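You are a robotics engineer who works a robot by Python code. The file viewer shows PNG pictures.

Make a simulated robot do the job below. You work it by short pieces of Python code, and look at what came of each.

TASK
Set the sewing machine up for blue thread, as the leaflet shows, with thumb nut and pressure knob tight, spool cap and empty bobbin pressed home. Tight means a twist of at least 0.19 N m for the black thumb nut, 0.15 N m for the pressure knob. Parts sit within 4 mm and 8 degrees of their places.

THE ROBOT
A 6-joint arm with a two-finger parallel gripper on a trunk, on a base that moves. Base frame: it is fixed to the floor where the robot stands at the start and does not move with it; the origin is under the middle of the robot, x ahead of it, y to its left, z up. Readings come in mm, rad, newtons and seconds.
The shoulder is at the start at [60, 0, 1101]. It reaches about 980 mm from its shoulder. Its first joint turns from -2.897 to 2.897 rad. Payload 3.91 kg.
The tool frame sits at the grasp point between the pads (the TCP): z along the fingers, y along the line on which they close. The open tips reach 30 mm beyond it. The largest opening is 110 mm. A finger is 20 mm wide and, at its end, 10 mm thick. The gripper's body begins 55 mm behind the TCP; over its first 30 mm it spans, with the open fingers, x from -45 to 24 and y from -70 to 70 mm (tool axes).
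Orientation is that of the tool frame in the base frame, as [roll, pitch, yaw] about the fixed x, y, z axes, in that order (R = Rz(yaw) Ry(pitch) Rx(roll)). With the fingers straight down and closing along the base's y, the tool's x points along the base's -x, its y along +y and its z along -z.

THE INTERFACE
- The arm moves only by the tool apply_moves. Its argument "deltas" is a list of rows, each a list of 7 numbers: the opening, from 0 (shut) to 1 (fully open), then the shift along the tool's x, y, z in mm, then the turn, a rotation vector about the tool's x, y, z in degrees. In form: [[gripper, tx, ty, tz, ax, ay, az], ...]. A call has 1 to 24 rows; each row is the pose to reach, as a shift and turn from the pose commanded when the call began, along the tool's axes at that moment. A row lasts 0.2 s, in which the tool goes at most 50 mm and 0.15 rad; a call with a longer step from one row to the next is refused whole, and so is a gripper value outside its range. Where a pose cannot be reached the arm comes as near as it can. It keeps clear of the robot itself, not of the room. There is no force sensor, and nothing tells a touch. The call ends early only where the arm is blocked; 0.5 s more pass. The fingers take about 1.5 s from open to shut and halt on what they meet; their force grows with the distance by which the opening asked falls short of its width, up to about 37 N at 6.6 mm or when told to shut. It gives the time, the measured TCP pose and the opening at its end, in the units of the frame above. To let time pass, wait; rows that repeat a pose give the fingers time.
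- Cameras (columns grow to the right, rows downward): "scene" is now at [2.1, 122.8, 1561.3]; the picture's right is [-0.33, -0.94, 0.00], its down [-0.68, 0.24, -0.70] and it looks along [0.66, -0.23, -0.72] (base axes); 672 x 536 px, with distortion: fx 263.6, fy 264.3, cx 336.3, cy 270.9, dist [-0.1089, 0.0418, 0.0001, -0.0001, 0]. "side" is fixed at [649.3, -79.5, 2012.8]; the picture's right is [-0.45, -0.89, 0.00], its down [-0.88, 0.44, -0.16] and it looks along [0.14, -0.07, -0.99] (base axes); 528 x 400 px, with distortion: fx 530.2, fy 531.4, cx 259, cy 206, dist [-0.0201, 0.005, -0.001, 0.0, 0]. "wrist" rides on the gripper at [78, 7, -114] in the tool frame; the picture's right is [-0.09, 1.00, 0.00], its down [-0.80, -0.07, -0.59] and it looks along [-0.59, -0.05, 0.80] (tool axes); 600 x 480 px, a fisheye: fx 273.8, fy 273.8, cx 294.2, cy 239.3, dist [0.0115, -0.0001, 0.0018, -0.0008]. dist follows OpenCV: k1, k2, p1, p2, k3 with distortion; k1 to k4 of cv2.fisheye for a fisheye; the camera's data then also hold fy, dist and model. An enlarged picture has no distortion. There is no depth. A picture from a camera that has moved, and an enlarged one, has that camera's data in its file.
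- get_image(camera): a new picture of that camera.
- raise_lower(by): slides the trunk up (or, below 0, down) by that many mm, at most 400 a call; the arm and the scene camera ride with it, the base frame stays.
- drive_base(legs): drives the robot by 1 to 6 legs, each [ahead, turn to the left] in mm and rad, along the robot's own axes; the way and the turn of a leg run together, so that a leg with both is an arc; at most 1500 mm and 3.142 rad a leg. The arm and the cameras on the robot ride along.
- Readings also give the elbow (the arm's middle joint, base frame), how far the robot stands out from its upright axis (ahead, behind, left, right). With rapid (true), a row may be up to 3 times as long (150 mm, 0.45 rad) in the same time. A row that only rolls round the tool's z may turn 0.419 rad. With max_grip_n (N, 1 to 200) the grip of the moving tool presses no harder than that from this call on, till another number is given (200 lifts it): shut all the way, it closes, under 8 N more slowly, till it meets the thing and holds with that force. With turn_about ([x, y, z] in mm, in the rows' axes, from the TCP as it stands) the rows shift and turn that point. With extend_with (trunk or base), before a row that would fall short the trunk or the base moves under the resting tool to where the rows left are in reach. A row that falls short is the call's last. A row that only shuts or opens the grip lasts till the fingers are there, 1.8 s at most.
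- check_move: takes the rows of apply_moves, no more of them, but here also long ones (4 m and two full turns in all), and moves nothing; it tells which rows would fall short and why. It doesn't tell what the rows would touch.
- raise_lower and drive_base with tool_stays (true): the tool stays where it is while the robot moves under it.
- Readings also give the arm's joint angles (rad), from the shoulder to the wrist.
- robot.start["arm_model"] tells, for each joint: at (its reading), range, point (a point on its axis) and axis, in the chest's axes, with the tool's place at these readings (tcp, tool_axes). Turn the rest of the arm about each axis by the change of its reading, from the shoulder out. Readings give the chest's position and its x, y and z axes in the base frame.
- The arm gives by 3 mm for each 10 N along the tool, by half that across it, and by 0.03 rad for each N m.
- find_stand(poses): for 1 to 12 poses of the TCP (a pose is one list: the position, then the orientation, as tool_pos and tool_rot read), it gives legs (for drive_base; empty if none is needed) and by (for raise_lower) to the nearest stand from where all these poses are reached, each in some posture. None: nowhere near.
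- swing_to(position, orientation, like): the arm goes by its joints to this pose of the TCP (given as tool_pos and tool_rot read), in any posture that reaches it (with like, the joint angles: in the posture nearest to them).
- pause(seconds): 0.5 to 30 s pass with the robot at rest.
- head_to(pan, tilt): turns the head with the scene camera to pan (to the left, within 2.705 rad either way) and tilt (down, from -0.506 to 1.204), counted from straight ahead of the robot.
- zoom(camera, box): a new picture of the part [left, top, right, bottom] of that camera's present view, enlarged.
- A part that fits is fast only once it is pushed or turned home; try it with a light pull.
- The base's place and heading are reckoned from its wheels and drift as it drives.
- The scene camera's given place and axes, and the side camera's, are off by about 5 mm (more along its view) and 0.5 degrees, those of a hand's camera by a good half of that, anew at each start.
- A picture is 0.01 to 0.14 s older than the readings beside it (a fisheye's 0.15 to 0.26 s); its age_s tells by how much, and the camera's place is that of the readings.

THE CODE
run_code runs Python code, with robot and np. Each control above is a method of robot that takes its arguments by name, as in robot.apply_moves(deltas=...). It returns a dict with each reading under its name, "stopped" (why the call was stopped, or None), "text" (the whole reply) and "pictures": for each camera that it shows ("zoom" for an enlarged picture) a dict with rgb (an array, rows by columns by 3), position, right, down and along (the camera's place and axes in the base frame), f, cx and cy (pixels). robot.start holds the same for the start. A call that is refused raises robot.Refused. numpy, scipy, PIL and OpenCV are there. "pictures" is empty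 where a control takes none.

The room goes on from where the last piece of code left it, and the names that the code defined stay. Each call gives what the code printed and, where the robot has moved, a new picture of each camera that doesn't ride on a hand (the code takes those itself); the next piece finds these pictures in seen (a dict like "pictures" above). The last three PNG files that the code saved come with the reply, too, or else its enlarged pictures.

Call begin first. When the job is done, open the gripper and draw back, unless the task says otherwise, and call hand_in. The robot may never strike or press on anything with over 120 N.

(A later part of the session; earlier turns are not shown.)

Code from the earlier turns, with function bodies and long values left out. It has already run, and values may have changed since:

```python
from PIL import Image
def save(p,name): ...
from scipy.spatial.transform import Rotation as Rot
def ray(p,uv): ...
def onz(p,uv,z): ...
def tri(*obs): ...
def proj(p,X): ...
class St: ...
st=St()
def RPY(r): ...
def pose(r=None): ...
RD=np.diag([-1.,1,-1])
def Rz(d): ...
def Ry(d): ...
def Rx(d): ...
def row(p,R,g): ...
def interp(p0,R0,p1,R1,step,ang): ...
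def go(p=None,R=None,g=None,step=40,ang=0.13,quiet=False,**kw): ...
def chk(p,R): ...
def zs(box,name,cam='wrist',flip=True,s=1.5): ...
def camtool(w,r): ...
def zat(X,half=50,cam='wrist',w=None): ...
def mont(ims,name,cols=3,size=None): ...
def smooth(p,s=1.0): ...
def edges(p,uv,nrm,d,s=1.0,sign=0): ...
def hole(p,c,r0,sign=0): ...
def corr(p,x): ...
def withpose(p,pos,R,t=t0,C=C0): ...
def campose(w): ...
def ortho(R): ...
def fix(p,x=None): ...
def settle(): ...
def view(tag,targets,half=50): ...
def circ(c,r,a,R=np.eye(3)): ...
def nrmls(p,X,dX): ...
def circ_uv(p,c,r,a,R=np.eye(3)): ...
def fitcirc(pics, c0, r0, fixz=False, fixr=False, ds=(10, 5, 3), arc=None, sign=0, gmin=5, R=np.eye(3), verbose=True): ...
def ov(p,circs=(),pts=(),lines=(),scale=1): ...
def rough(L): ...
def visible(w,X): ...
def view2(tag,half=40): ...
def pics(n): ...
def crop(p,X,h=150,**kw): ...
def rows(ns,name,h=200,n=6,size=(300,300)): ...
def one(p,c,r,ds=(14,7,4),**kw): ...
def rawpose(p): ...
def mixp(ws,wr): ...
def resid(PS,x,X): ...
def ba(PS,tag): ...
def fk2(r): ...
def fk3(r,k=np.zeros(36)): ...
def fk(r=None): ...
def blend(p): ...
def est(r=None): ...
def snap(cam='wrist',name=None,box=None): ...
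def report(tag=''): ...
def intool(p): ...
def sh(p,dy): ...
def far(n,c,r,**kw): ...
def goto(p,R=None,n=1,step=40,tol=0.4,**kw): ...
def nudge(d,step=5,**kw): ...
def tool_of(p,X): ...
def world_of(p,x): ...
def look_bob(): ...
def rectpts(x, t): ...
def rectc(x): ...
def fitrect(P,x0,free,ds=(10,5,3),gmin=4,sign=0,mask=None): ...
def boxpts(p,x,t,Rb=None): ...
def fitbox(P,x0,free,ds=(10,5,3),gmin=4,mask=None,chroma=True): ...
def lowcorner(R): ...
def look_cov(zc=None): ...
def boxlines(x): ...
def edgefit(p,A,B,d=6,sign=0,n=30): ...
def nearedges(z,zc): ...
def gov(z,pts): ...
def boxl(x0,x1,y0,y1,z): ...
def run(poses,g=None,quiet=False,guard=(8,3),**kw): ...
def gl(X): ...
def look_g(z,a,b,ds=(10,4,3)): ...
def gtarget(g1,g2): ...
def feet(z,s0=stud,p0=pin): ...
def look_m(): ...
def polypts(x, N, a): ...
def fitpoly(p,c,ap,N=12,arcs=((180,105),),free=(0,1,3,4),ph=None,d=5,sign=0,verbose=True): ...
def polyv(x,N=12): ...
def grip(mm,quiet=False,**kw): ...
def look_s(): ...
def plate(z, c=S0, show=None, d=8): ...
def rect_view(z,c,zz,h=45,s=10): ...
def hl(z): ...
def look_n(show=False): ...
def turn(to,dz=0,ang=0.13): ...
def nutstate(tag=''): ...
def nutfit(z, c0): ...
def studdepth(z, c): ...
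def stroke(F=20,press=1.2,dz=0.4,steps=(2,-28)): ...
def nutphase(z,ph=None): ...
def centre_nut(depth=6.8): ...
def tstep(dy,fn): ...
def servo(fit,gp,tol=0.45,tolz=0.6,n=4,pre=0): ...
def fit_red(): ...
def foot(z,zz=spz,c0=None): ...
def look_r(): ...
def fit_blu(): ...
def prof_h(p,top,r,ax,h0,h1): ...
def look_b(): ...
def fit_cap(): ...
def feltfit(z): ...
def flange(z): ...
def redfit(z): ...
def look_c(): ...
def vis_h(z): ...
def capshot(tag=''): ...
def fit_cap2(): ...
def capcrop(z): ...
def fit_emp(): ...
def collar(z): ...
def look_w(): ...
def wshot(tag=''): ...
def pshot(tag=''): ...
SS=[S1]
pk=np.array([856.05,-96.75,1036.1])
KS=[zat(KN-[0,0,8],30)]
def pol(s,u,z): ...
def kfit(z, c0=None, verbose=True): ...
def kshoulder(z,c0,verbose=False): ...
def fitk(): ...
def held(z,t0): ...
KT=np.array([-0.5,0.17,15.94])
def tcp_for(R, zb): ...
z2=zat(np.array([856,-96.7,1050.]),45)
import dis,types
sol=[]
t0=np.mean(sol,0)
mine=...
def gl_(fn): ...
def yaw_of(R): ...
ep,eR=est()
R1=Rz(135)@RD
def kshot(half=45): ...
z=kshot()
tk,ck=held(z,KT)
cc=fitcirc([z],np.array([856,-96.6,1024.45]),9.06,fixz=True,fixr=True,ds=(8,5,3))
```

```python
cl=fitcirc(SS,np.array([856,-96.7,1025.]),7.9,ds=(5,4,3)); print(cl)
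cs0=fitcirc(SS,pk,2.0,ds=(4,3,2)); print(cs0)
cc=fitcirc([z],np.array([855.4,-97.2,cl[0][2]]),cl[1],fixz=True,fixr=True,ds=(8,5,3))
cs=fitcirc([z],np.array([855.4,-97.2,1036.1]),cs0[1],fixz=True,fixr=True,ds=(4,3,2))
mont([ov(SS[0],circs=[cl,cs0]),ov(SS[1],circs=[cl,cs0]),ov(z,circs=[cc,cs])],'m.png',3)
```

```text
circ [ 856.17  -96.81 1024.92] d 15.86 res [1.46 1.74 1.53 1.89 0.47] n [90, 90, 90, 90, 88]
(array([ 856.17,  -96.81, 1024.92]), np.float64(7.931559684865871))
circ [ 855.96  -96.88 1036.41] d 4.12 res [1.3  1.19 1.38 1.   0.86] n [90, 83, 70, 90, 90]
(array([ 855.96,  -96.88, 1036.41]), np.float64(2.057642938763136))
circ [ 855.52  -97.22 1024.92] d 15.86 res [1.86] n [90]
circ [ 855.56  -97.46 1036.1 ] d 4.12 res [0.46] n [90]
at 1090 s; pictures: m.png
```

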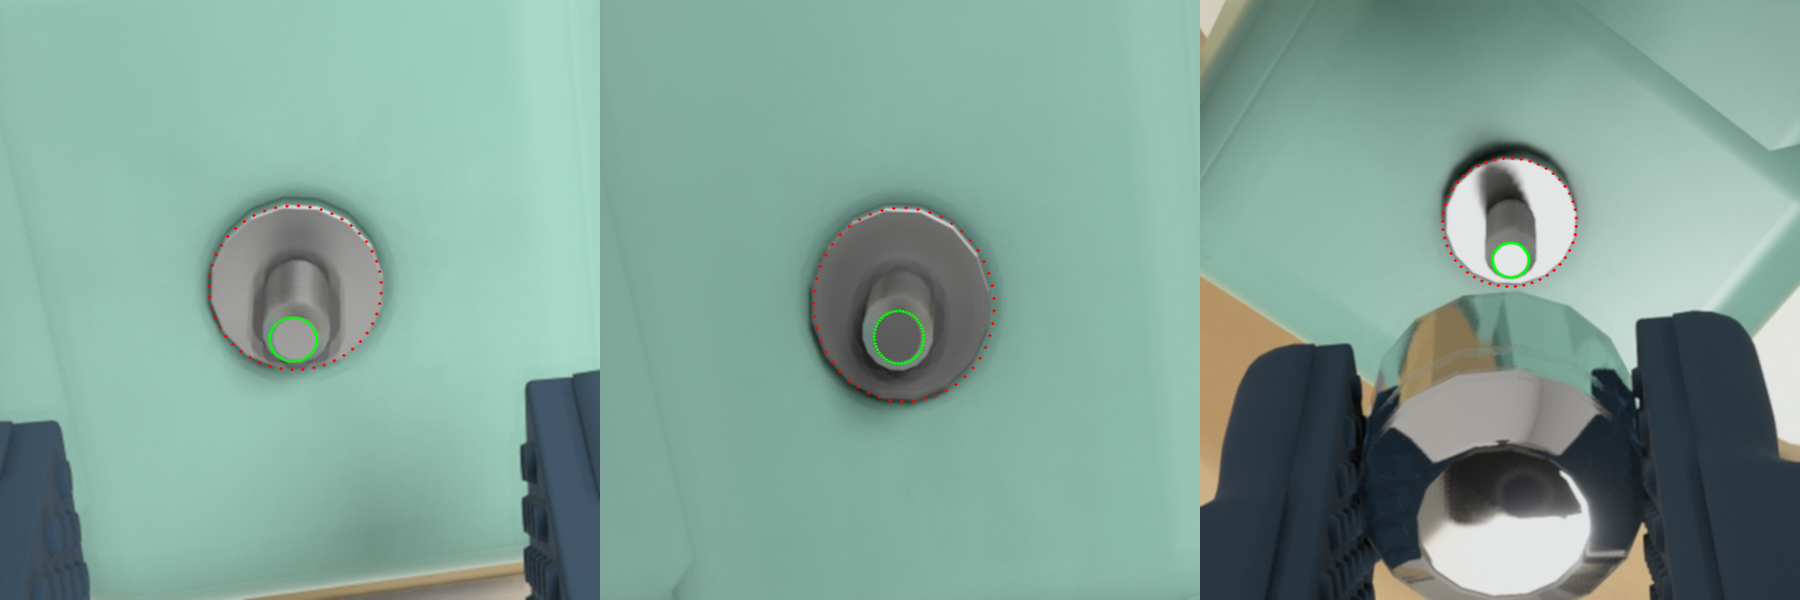

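```python
go(st.p+[0,-1.2,-27],step=8,quiet=True); settle(); report()
def kalign(show=True,arc=(-45,65)):
    z=kshot(35)
    tk,ck=held(z,KT)
    cc=fitcirc([z],np.array([855.6,-97.2,1024.95]),7.93,fixz=True,fixr=True,ds=(8,5,3),arc=arc)
    kb=world_of(z,[tk[0],tk[1],31.3])
    print('knob in tool',tk,'bottom',kb,'collar-knob',cc[0][:2]-kb[:2])
    if show: Image.fromarray(ov(z,circs=[(ck,12.85),cc])).save('k2.png')
    return z,cc[0][:2]-kb[:2]
z,dd=kalign()
```

```text
t 1091.8 est [ 855.87  -97.75 1076.22] err [-0.81  0.19 -2.31] rerr [ 0.14 -0.07 -0.1 ] w 24.9 j6 -2.45
circ [ 854.8   -97.13 1024.95] d 15.86 res [1.11] n [24]
knob in tool [-0.45  0.14 15.94] bottom [ 855.54  -97.42 1045.01] collar-knob [-0.75  0.29]
at 1092 s; pictures: scene, side, k2.png
```

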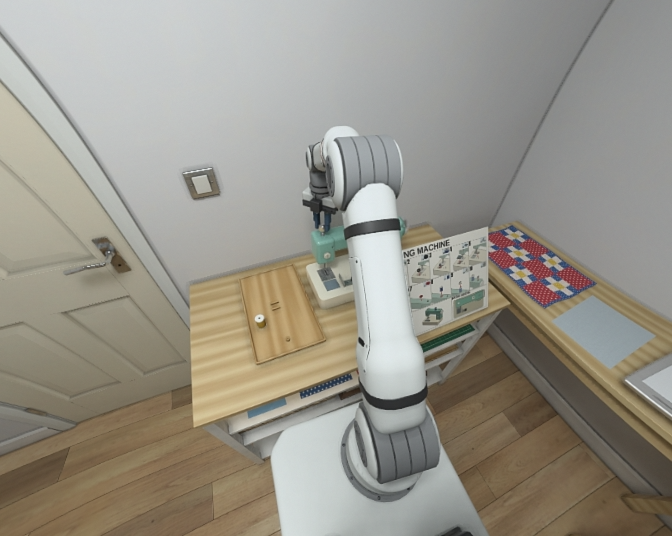

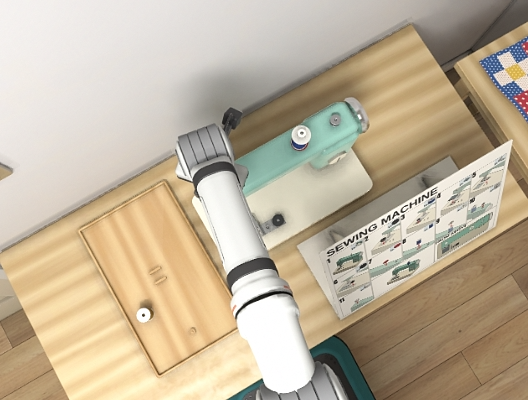

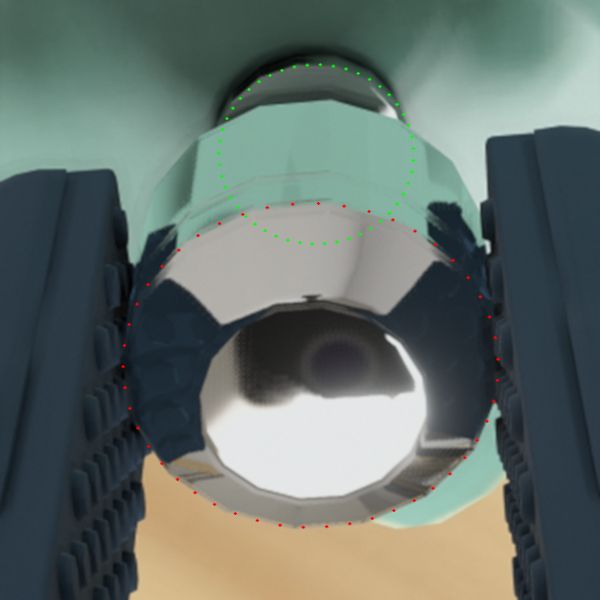

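```python
nudge(np.array([-0.15,0.15,-7]))
def lagrep():
    ep,eR=est(); e=ep-st.p; a=np.degrees(Rot.from_matrix(eR@st.R.T).as_rotvec())
    print('knob bottom z %.2f'%(ep[2]-31.3),'xy',np.round(ep[:2],2),'lag',np.round(e,2),'rot',np.round(a,2),'w',st.r['width'])
    return e
lagrep()
for i in range(10):
    nudge(np.array([0,0,-1.5])); e=lagrep()
    if e[2]>-0.9: break
z=kshot(35); tk,ck=held(z,KT); print(tk)
Image.fromarray(ov(z,circs=[(ck,12.85)])).save('k2.png')
```

```text
knob bottom z 1037.88 xy [857.02 -96.59] lag [ 0.5   1.2  -2.35] rot [ 0.13 -0.17 -0.07] w 24.9
knob bottom z 1036.33 xy [856.69 -96.7 ] lag [ 0.17  1.09 -2.39] rot [ 0.14 -0.07 -0.07] w 24.9
knob bottom z 1034.43 xy [856.51 -96.79] lag [-0.02  1.   -2.79] rot [ 0.09  0.02 -0.05] w 24.9
knob bottom z 1033.53 xy [856.57 -96.67] lag [ 0.04  1.12 -2.2 ] rot [ 0.13 -0.1  -0.07] w 24.9
knob bottom z 1032.35 xy [856.4  -97.53] lag [-0.12  0.26 -1.88] rot [ 0.14 -0.07 -0.14] w 24.9
knob bottom z 1030.57 xy [856.64 -97.88] lag [ 0.12 -0.09 -2.16] rot [ 0.07 -0.07 -0.12] w 24.9
knob bottom z 1029.11 xy [855.63 -97.94] lag [-0.89 -0.15 -2.12] rot [ 0.08 -0.   -0.12] w 24.9
knob bottom z 1029.11 xy [855.97 -97.1 ] lag [-0.56  0.69 -0.62] rot [ 0.1  -0.1  -0.12] w 24.9
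[-0.65  0.16 15.94]
at 1100 s; pictures: scene, side, k2.png
```

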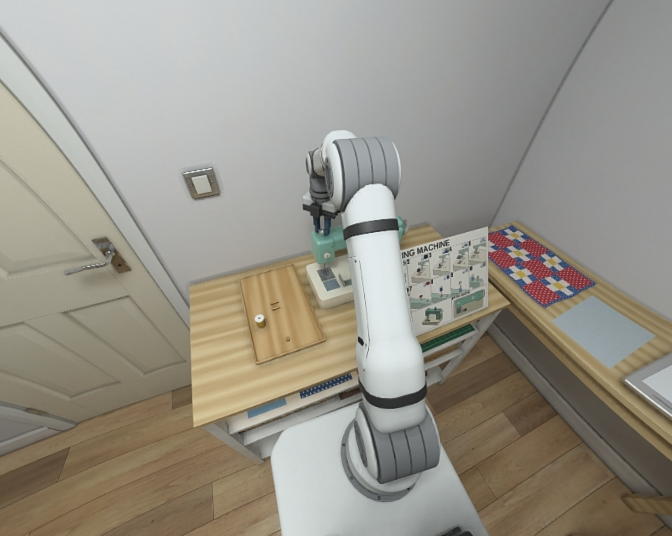

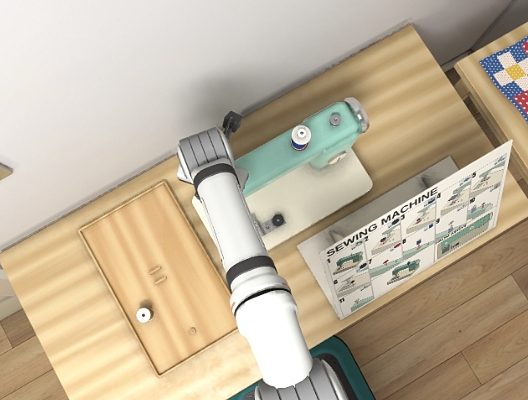

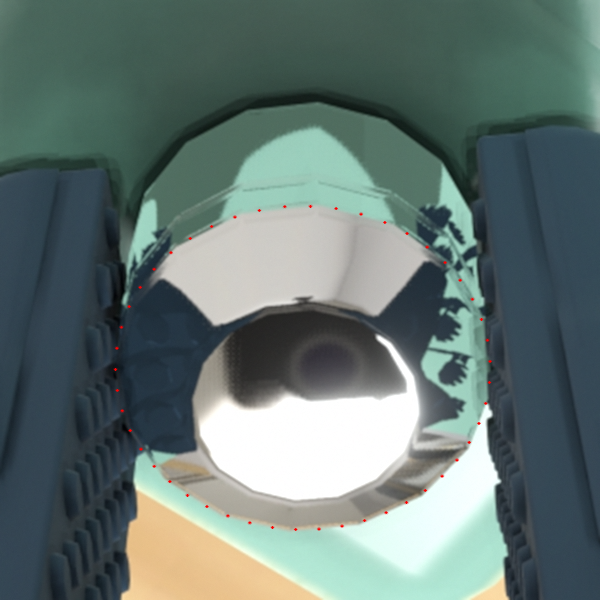

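```python
def kturn(to,off,pitch=1.0,ang=7.5):
    y0=yaw_of(st.R); n=max(1,int(np.ceil(abs(to-y0)/ang)))
    ax=st.p+st.R@np.array([off[0],off[1],0]); poses=[]
    for i in range(1,n+1):
        dy=(to-y0)*i/n; R=Rz(dy)@st.R
        poses.append((ax-R@np.array([off[0],off[1],0])+[0,0,pitch*dy/360],R))
    run(poses,quiet=True); 
    ep,eR=est(); imm=np.degrees(Rot.from_matrix(eR@st.R.T).as_rotvec())[2]
    settle(); print('yaw %.0f imm %.2f'%(to,imm),end=' '); return lagrep()
shots=[]
for to in [90,45,0,-45,-90,-135]:
    kturn(to,KT)
    z=kshot(35); shots.append(z['rgb'])
mont(shots,'m.png',3)
```

```text
yaw 90 imm 0.23 knob bottom z 1029.02 xy [855.69 -97.73] lag [-0.53  0.33 -0.58] rot [-0.16 -0.14  0.2 ] w 24.9
yaw 45 imm 0.47 knob bottom z 1028.60 xy [856.02 -97.03] lag [ 0.21  1.   -0.88] rot [-0.09 -0.24  0.44] w 24.9
yaw 0 imm 0.09 knob bottom z 1028.84 xy [855.72 -96.69] lag [ 0.17  1.04 -0.51] rot [0.02 0.07 0.06] w 24.9
yaw -45 imm 0.00 knob bottom z 1028.75 xy [855.72 -96.85] lag [ 0.14  0.47 -0.47] rot [-0.12 -0.02  0.  ] w 24.9
yaw -90 imm 0.13 knob bottom z 1028.90 xy [856.24 -95.79] lag [ 0.36  1.27 -0.2 ] rot [-0.04 -0.09  0.07] w 24.9
yaw -135 imm -0.06 knob bottom z 1028.87 xy [856.53 -96.48] lag [ 0.24  0.6  -0.11] rot [-0.03 -0.18 -0.1 ] w 24.9
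at 1112 s; pictures: scene, side, m.png
```

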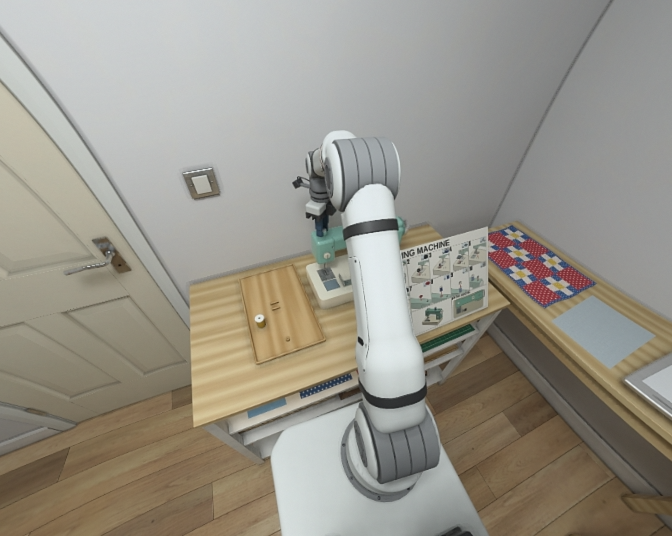

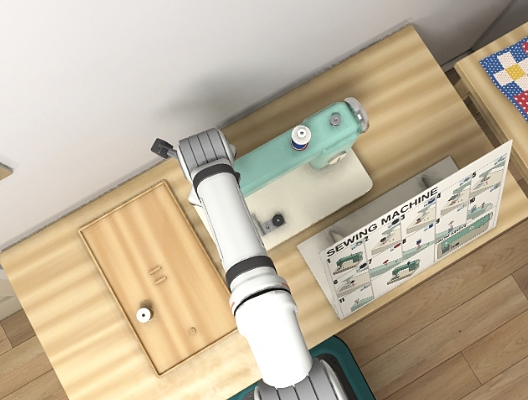

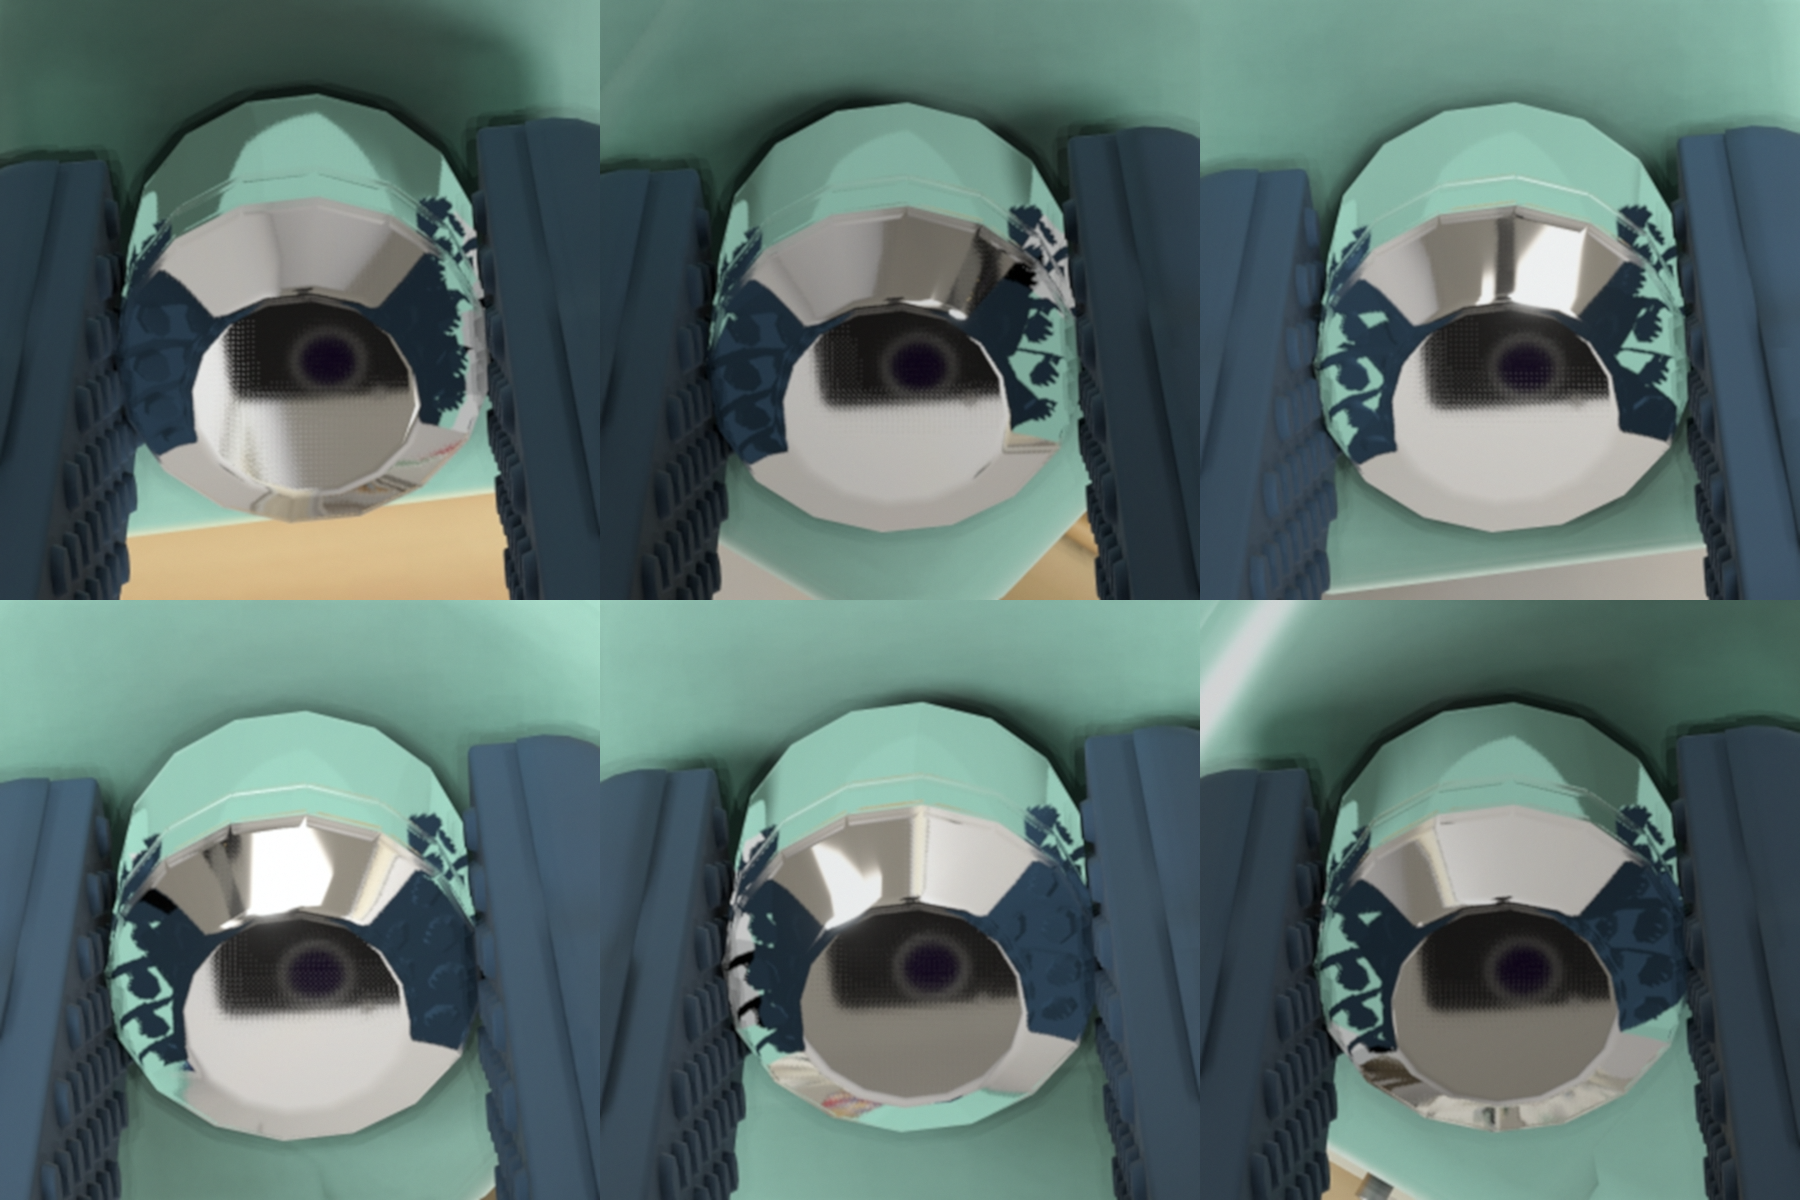

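```python
kturn(-157.5,KT)
KSH=15.36  # shoulder above knob bottom
def kphase(z,c):
    return fitpoly(z,c,12.75,N=16,arcs=((yaw_of(st.R)+180,50),(yaw_of(st.R),35)),free=(0,1,4),d=6,verbose=False)
def regrip(start,zb,N=25):
    # release, turn back, centre, grip
    e=est()[0]-st.p
    nudge(np.array([0,0,max(0,e[2]+2.2)]))
    grip(36,quiet=True)
    zz=kshot(35); 
    turn(start,ang=0.3) if False else None
    y0=yaw_of(st.R); n=int(np.ceil(abs(start-y0)/20))
    run([(st.p,Rz((start-y0)*i/n)@st.R) for i in range(1,n+1)],quiet=True); settle()
    for i in range(3):
        z=kshot(35); c=kshoulder(z,[855.7,-97.1,zb+KSH]); t=tool_of(z,c)
        d=st.R@np.array([t[0],t[1]-0.2,t[2]-15.94])
        print('  knob',np.round(c,2),'tool',np.round(t,2))
        if np.linalg.norm(d[:2])<0.5 and abs(d[2])<0.6: break
        nudge(0.65*d)
    grip(0,max_grip_n=N)
    return z,t,zz
z,tk,zz=regrip(157.5,1028.8)
lagrep()
z3=kshot(35)
mont([zz['rgb'],z['rgb'],z3['rgb']],'m.png',3)
```

```text
yaw -158 imm 0.22 knob bottom z 1028.35 xy [856.43 -95.86] lag [-0.02  1.35 -0.56] rot [-0.06 -0.24  0.1 ] w 24.9
  knob [ 855.27  -96.66 1044.16] tool [-0.45  1.83 14.85]
  knob [ 855.55  -96.86 1044.16] tool [-0.34  0.61 16.32]
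  knob [ 855.63  -96.98 1044.16] tool [ 0.28  0.25 15.1 ]
width 25.0
knob bottom z 1028.35 xy [855.65 -97.13] lag [ 0.03  1.2  -3.21] rot [-0.01  0.02 -0.1 ] w 25.0
at 1125 s; pictures: scene, side, m.png
```

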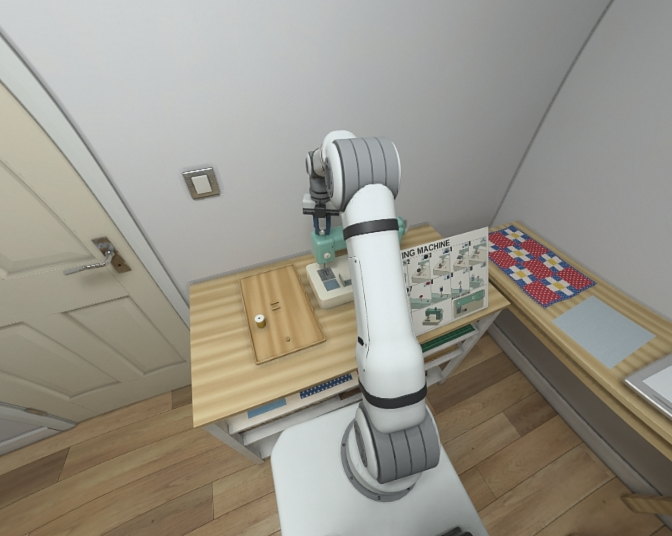

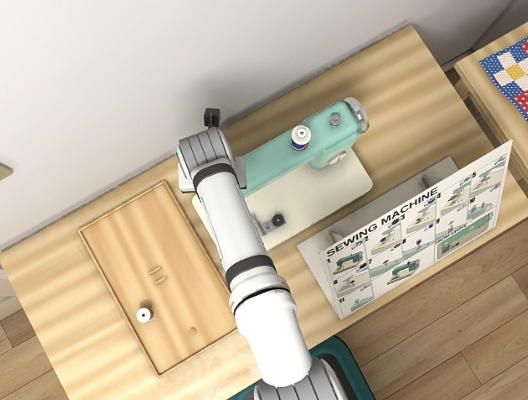

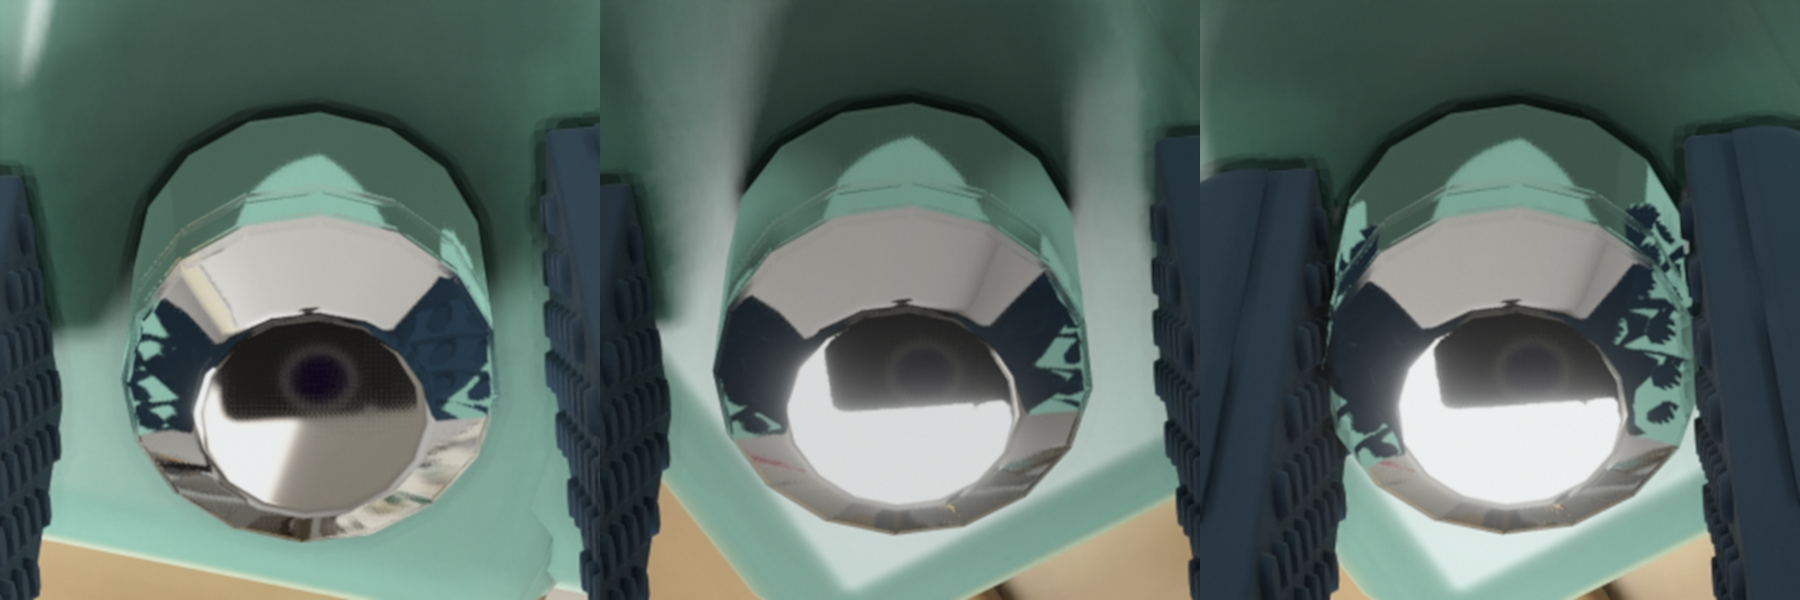

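```python
def kstroke(off,tos,press=-1.0):
    e=est()[0]-st.p
    nudge(np.array([0,0,min(0,e[2]-press)])); lagrep()
    sh=[]
    for to in tos:
        kturn(to,off)
        a=np.degrees(Rot.from_matrix(est()[1]@st.R.T).as_rotvec())[2]
        sh.append(kshot(35)['rgb'])
        if a>0.6: print('resistance'); break
    return sh
sh=kstroke(np.array([0.2,0.2]),[112.5,67.5,22.5,-22.5,-67.5,-112.5,-157.5])
mont(sh,'m.png',4,400) if False else mont([np.array(Image.fromarray(s_).resize((400,400))) for s_ in sh],'m.png',4)
```

```text
knob bottom z 1028.32 xy [856.15 -97.51] lag [ 0.53  0.82 -1.03] rot [-0.09 -0.09 -0.07] w 25.0
yaw 112 imm 0.12 knob bottom z 1028.29 xy [856.08 -97.69] lag [ 0.25  0.64 -0.93] rot [-0.17 -0.09  0.12] w 25.0
yaw 68 imm 0.15 knob bottom z 1028.23 xy [855.72 -97.89] lag [-0.27  0.59 -0.87] rot [ 0.06 -0.    0.1 ] w 25.0
yaw 22 imm 0.22 knob bottom z 1027.84 xy [855.69 -96.9 ] lag [-0.3   1.8  -1.13] rot [ 0.07 -0.13  0.25] w 25.0
yaw -22 imm 0.21 knob bottom z 1027.70 xy [856.24 -96.86] lag [ 0.4   2.   -1.15] rot [0.06 0.03 0.18] w 25.0
yaw -68 imm 0.14 knob bottom z 1027.81 xy [856.12 -97.56] lag [ 0.5   1.3  -0.92] rot [ 0.13 -0.09  0.11] w 25.0
yaw -112 imm 0.15 knob bottom z 1027.24 xy [855.95 -97.54] lag [ 0.49  1.16 -1.36] rot [ 0.13 -0.28  0.08] w 25.0
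yaw -158 imm -0.11 knob bottom z 1027.56 xy [855.88 -97.45] lag [ 0.41  1.03 -0.91] rot [ 0.27 -0.09 -0.11] w 25.0
at 1140 s; pictures: scene, side, m.png
```

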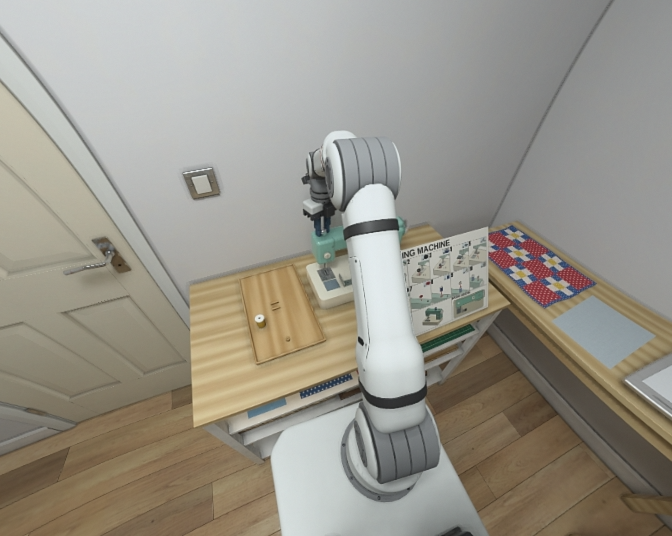

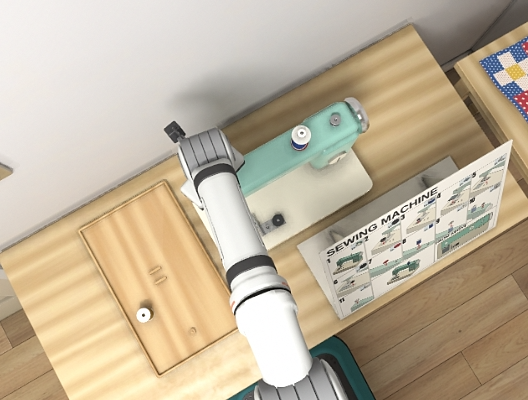

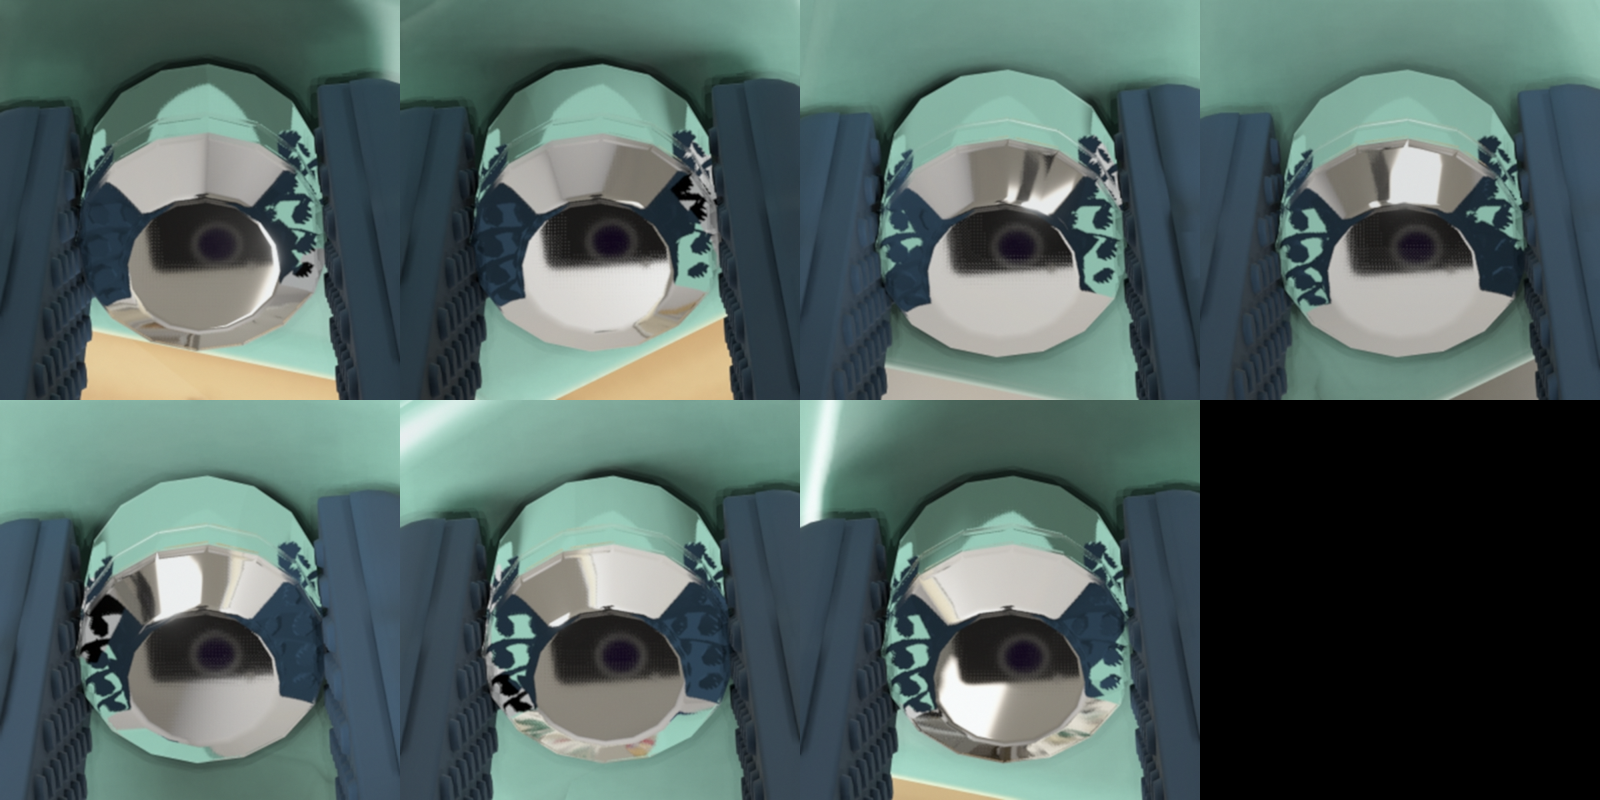

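```python
z,tk,zz=regrip(157.5,1027.5)
def kph(z=None):
    if z is None: z=kshot(35)
    tk,ck=held(z,[0,0.2,15.94])
    yw=yaw_of(z['fk'][1])
    r_=fitpoly(z,ck,12.75,N=16,arcs=((yw+180,55),(yw,40)),free=(0,1,4),d=6,verbose=False)
    return z,r_,yw
z,r_,yw=kph(); print(r_,yw)
def kstroke(off,tos,press=-1.2,lim=0.6):
    e=est()[0]-st.p
    nudge(np.array([0,0,min(0,e[2]-press)])); lagrep()
    sh=[]
    for to in tos:
        kturn(to,off)
        a=np.degrees(Rot.from_matrix(est()[1]@st.R.T).as_rotvec())[2]
        z,r_,yw=kph(); sh.append(z['rgb'])
        r0=r_[0] if isinstance(r_,tuple) else r_
        print('     phase in hand %.1f'%((r0[4]-yw)%22.5))
        if a>lim: print('resistance'); break
    return sh
sh=kstroke(np.array([0.,0.2]),[112.5,67.5,22.5,-22.5,-67.5,-112.5,-157.5])
mont([np.array(Image.fromarray(s_).resize((400,400))) for s_ in sh],'m.png',4)
```

```text
knob [ 854.93  -96.62 1042.86] tool [-1.05 -0.19 16.61]
  knob [ 855.28  -96.97 1042.86] tool [ 0.02 -0.14 15.88]
width 24.6
[ 855.54  -97.62 1043.47   12.75    4.01] 157.61007448458318
knob bottom z 1027.96 xy [854.83 -97.03] lag [-0.1   0.96 -1.2 ] rot [-0.13  0.12  0.06] w 24.6
yaw 112 imm -0.00 knob bottom z 1028.08 xy [856.03 -96.25] lag [ 0.99  1.85 -0.96] rot [ 0.11  0.28 -0.  ] w 24.6
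     phase in hand 3.9
yaw 68 imm 0.13 knob bottom z 1028.00 xy [856.22 -96.12] lag [ 1.18  2.13 -0.92] rot [ 0.19 -0.27  0.02] w 24.6
     phase in hand 4.1
yaw 22 imm 0.22 knob bottom z 1027.74 xy [855.9 -96.9] lag [ 0.97  1.46 -1.05] rot [ 0.22 -0.46  0.18] w 24.6
     phase in hand 4.2
yaw -22 imm 0.13 knob bottom z 1027.78 xy [856.29 -96.87] lag [ 1.51  1.5  -0.89] rot [-0.02 -0.08  0.13] w 24.6
     phase in hand 4.3
yaw -68 imm 0.12 knob bottom z 1027.59 xy [855.88 -97.57] lag [ 1.2   0.68 -0.95] rot [-0.1  -0.34  0.06] w 24.6
     phase in hand 4.9
yaw -112 imm 0.00 knob bottom z 1026.57 xy [855.39 -97.63] lag [ 0.71  0.47 -1.84] rot [-0.17 -0.26 -0.03] w 24.6
     phase in hand 5.2
yaw -158 imm -0.11 knob bottom z 1027.17 xy [854.85 -97.34] lag [ 0.06  0.65 -1.12] rot [-0.1  -0.2  -0.15] w 24.6
     phase in hand 5.2
at 1164 s; pictures: scene, side, m.png
```

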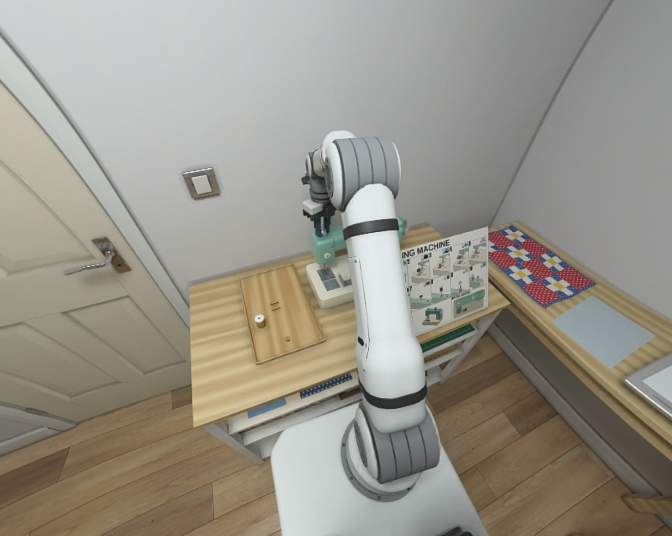

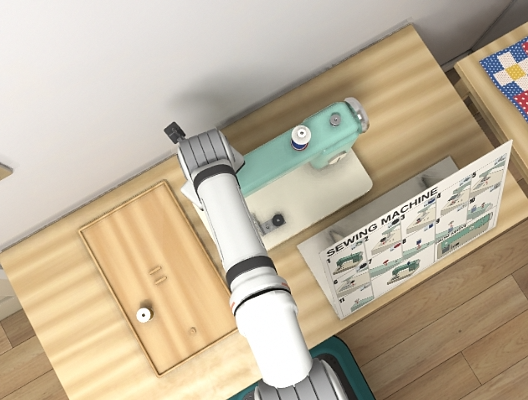

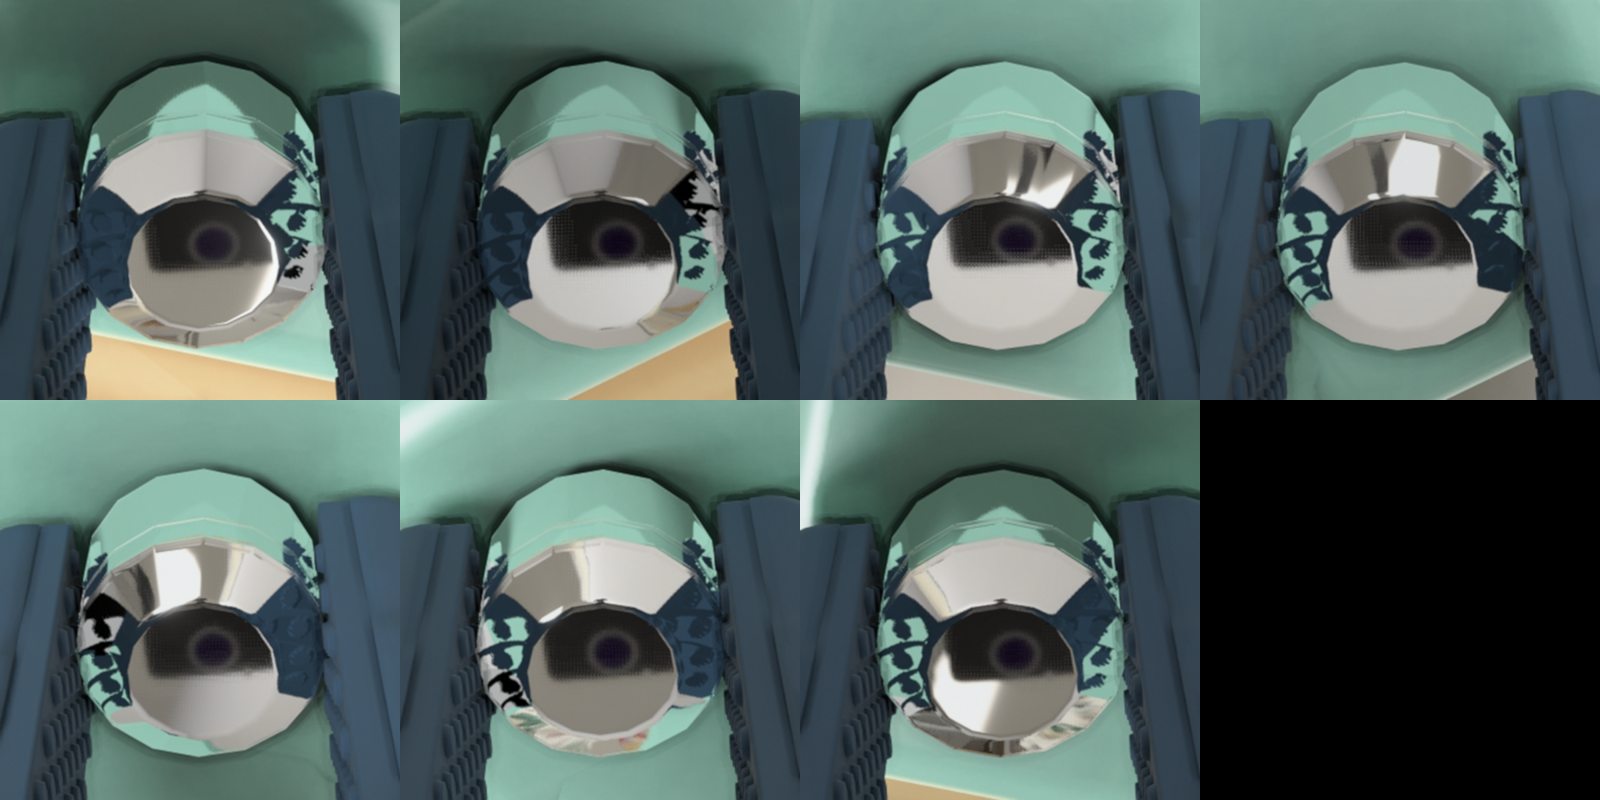

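```python
z,tk,zz=regrip(151.5,1026.6)
z,r_,yw=kph(); print(r_,yw,(r_[4]-yw)%22.5)
sh=kstroke(np.array([0.,0.2]),[106.5,61.5,16.5,-28.5,-73.5,-118.5,-163.5])
mont([np.array(Image.fromarray(s_).resize((400,400))) for s_ in sh],'m.png',4)
```

```text
knob [ 854.82  -96.77 1041.96] tool [ 0.11  0.07 16.7 ]
  knob [ 854.9   -96.7  1041.96] tool [ 0.16 -0.03 16.7 ]
  knob [ 855.17  -96.77 1041.96] tool [ 0.    0.12 16.24]
width 24.5
[ 854.59  -96.54 1041.35   12.75    5.16] 151.46740527272587 11.193092391451387
knob bottom z 1025.85 xy [854.43 -97.1 ] lag [-0.62  0.77 -1.2 ] rot [ 0.24 -0.12 -0.09] w 24.5
yaw 106 imm -0.02 knob bottom z 1026.24 xy [855.42 -96.37] lag [ 0.27  1.62 -0.68] rot [ 0.2  -0.29 -0.02] w 24.5
     phase in hand 11.0
yaw 62 imm 0.11 knob bottom z 1025.64 xy [856.03 -96.53] lag [ 0.9   1.61 -1.16] rot [ 0.47 -0.2   0.11] w 24.5
     phase in hand 11.2
yaw 16 imm 0.25 knob bottom z 1025.19 xy [856.24 -97.17] lag [ 1.23  1.07 -1.49] rot [ 0.18 -0.25  0.18] w 24.5
     phase in hand 11.7
yaw -28 imm 0.10 knob bottom z 1026.27 xy [856.41 -97.93] lag [ 1.55  0.29 -0.28] rot [ 0.05 -0.27  0.1 ] w 24.5
     phase in hand 11.6
yaw -74 imm 0.11 knob bottom z 1025.99 xy [855.44 -97.56] lag [ 0.68  0.54 -0.44] rot [-0.2  -0.25  0.04] w 24.5
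     phase in hand 12.0
yaw -118 imm 0.02 knob bottom z 1025.39 xy [855.26 -97.56] lag [ 0.49  0.39 -0.91] rot [-0.17 -0.14  0.02] w 24.5
     phase in hand 10.8
yaw -164 imm -0.23 knob bottom z 1024.91 xy [854.42 -97.35] lag [-0.48  0.5  -1.27] rot [-0.14 -0.14 -0.23] w 24.5
     phase in hand 12.2
at 1190 s; pictures: scene, side, m.png
```

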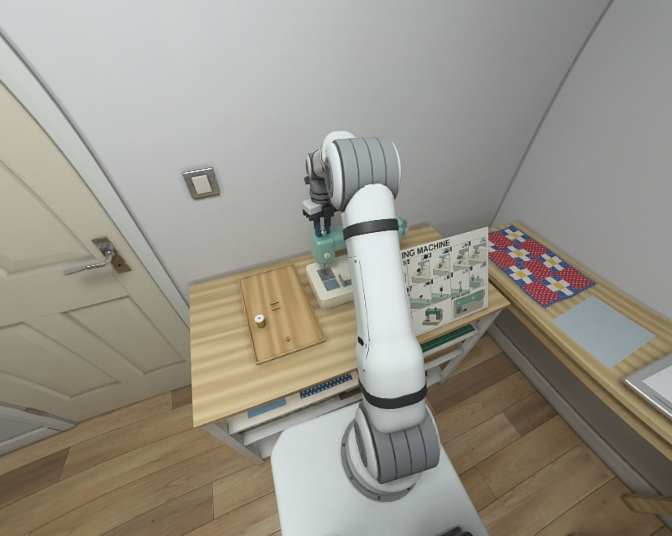

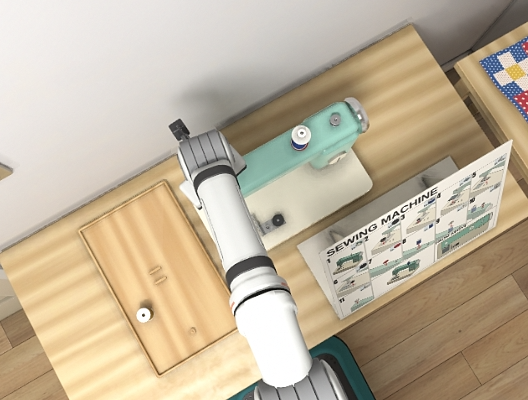

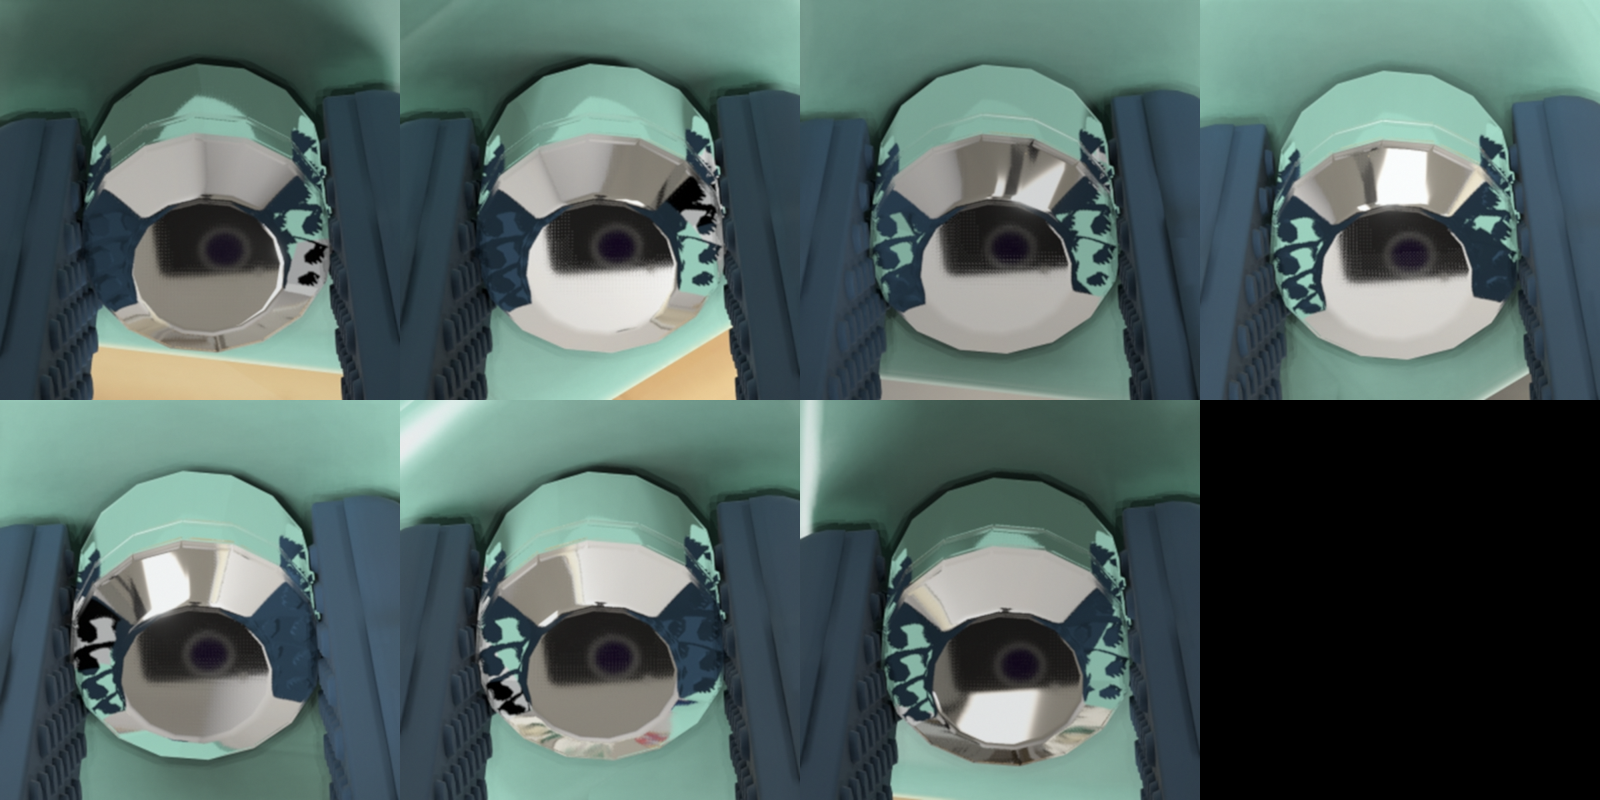

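```python
z,tk,zz=regrip(150.5,1025.7,N=200)
z,r_,yw=kph(); ph0=(r_[4]-yw)%22.5; print(r_,yw,ph0)
base=lambda y: np.interp(y,[-160,-112,-67,-22,22,67,112,155],[-0.15,0.02,0.09,0.13,0.2,0.1,0.03,-0.04])
e=est()[0]-st.p
nudge(np.array([0,0,min(0,e[2]+1.6)])); lagrep()
def kstep(dy,off=np.array([0,0.2])):
    global ph0
    to=yaw_of(st.R)+dy
    kturn(to,off)
    a=np.degrees(Rot.from_matrix(est()[1]@st.R.T).as_rotvec())[2]-base(to)
    z,r_,yw=kph(); ph=(r_[4]-yw)%22.5
    sl=(ph-ph0+5)%22.5-5; ph0=ph
    print('     excess lag %.2f deg (%.2f Nm)  phase %.1f slip %.1f'%(a,np.radians(a)/0.03,ph,sl))
    return a,sl,z
for i in range(20):
    a,sl,z=kstep(-15)
    if a>0.3 or sl>2.5: break
Image.fromarray(z['rgb']).save('k2.png')
```

```text
knob [ 854.76  -97.08 1041.06] tool [-0.42  0.28 15.79]
width 24.2
[ 854.7   -96.62 1040.71   12.75    6.06] 150.5305108320941 13.028553973000044
knob bottom z 1025.33 xy [854.57 -96.66] lag [-0.33  1.19 -1.6 ] rot [ 0.   -0.05  0.02] w 24.2
yaw 136 imm 0.27 knob bottom z 1025.30 xy [854.62 -96.35] lag [-0.32  1.54 -1.59] rot [ 0.12 -0.05  0.2 ] w 24.2
     excess lag 0.21 deg (0.12 Nm)  phase 12.7 slip -0.3
yaw 121 imm 0.21 knob bottom z 1024.67 xy [854.89 -96.3 ] lag [-0.08  1.62 -2.17] rot [0.12 0.   0.21] w 24.2
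     excess lag 0.20 deg (0.11 Nm)  phase 11.9 slip -0.8
yaw 106 imm 0.11 knob bottom z 1024.48 xy [855.56 -96.62] lag [ 0.57  1.35 -2.32] rot [ 0.19  0.02 -0.01] w 24.2
     excess lag -0.05 deg (-0.03 Nm)  phase 13.2 slip 1.3
yaw 91 imm 0.16 knob bottom z 1023.96 xy [855.46 -96.6 ] lag [ 0.46  1.42 -2.8 ] rot [0.19 0.04 0.05] w 24.2
     excess lag -0.01 deg (-0.01 Nm)  phase 9.0 slip -4.2
yaw 76 imm 0.18 knob bottom z 1024.35 xy [855.36 -96.98] lag [ 0.37  1.1  -2.37] rot [ 0.29 -0.13  0.03] w 24.2
     excess lag -0.06 deg (-0.03 Nm)  phase 3.4 slip 16.8
at 1204 s; pictures: scene, side, k2.png
```

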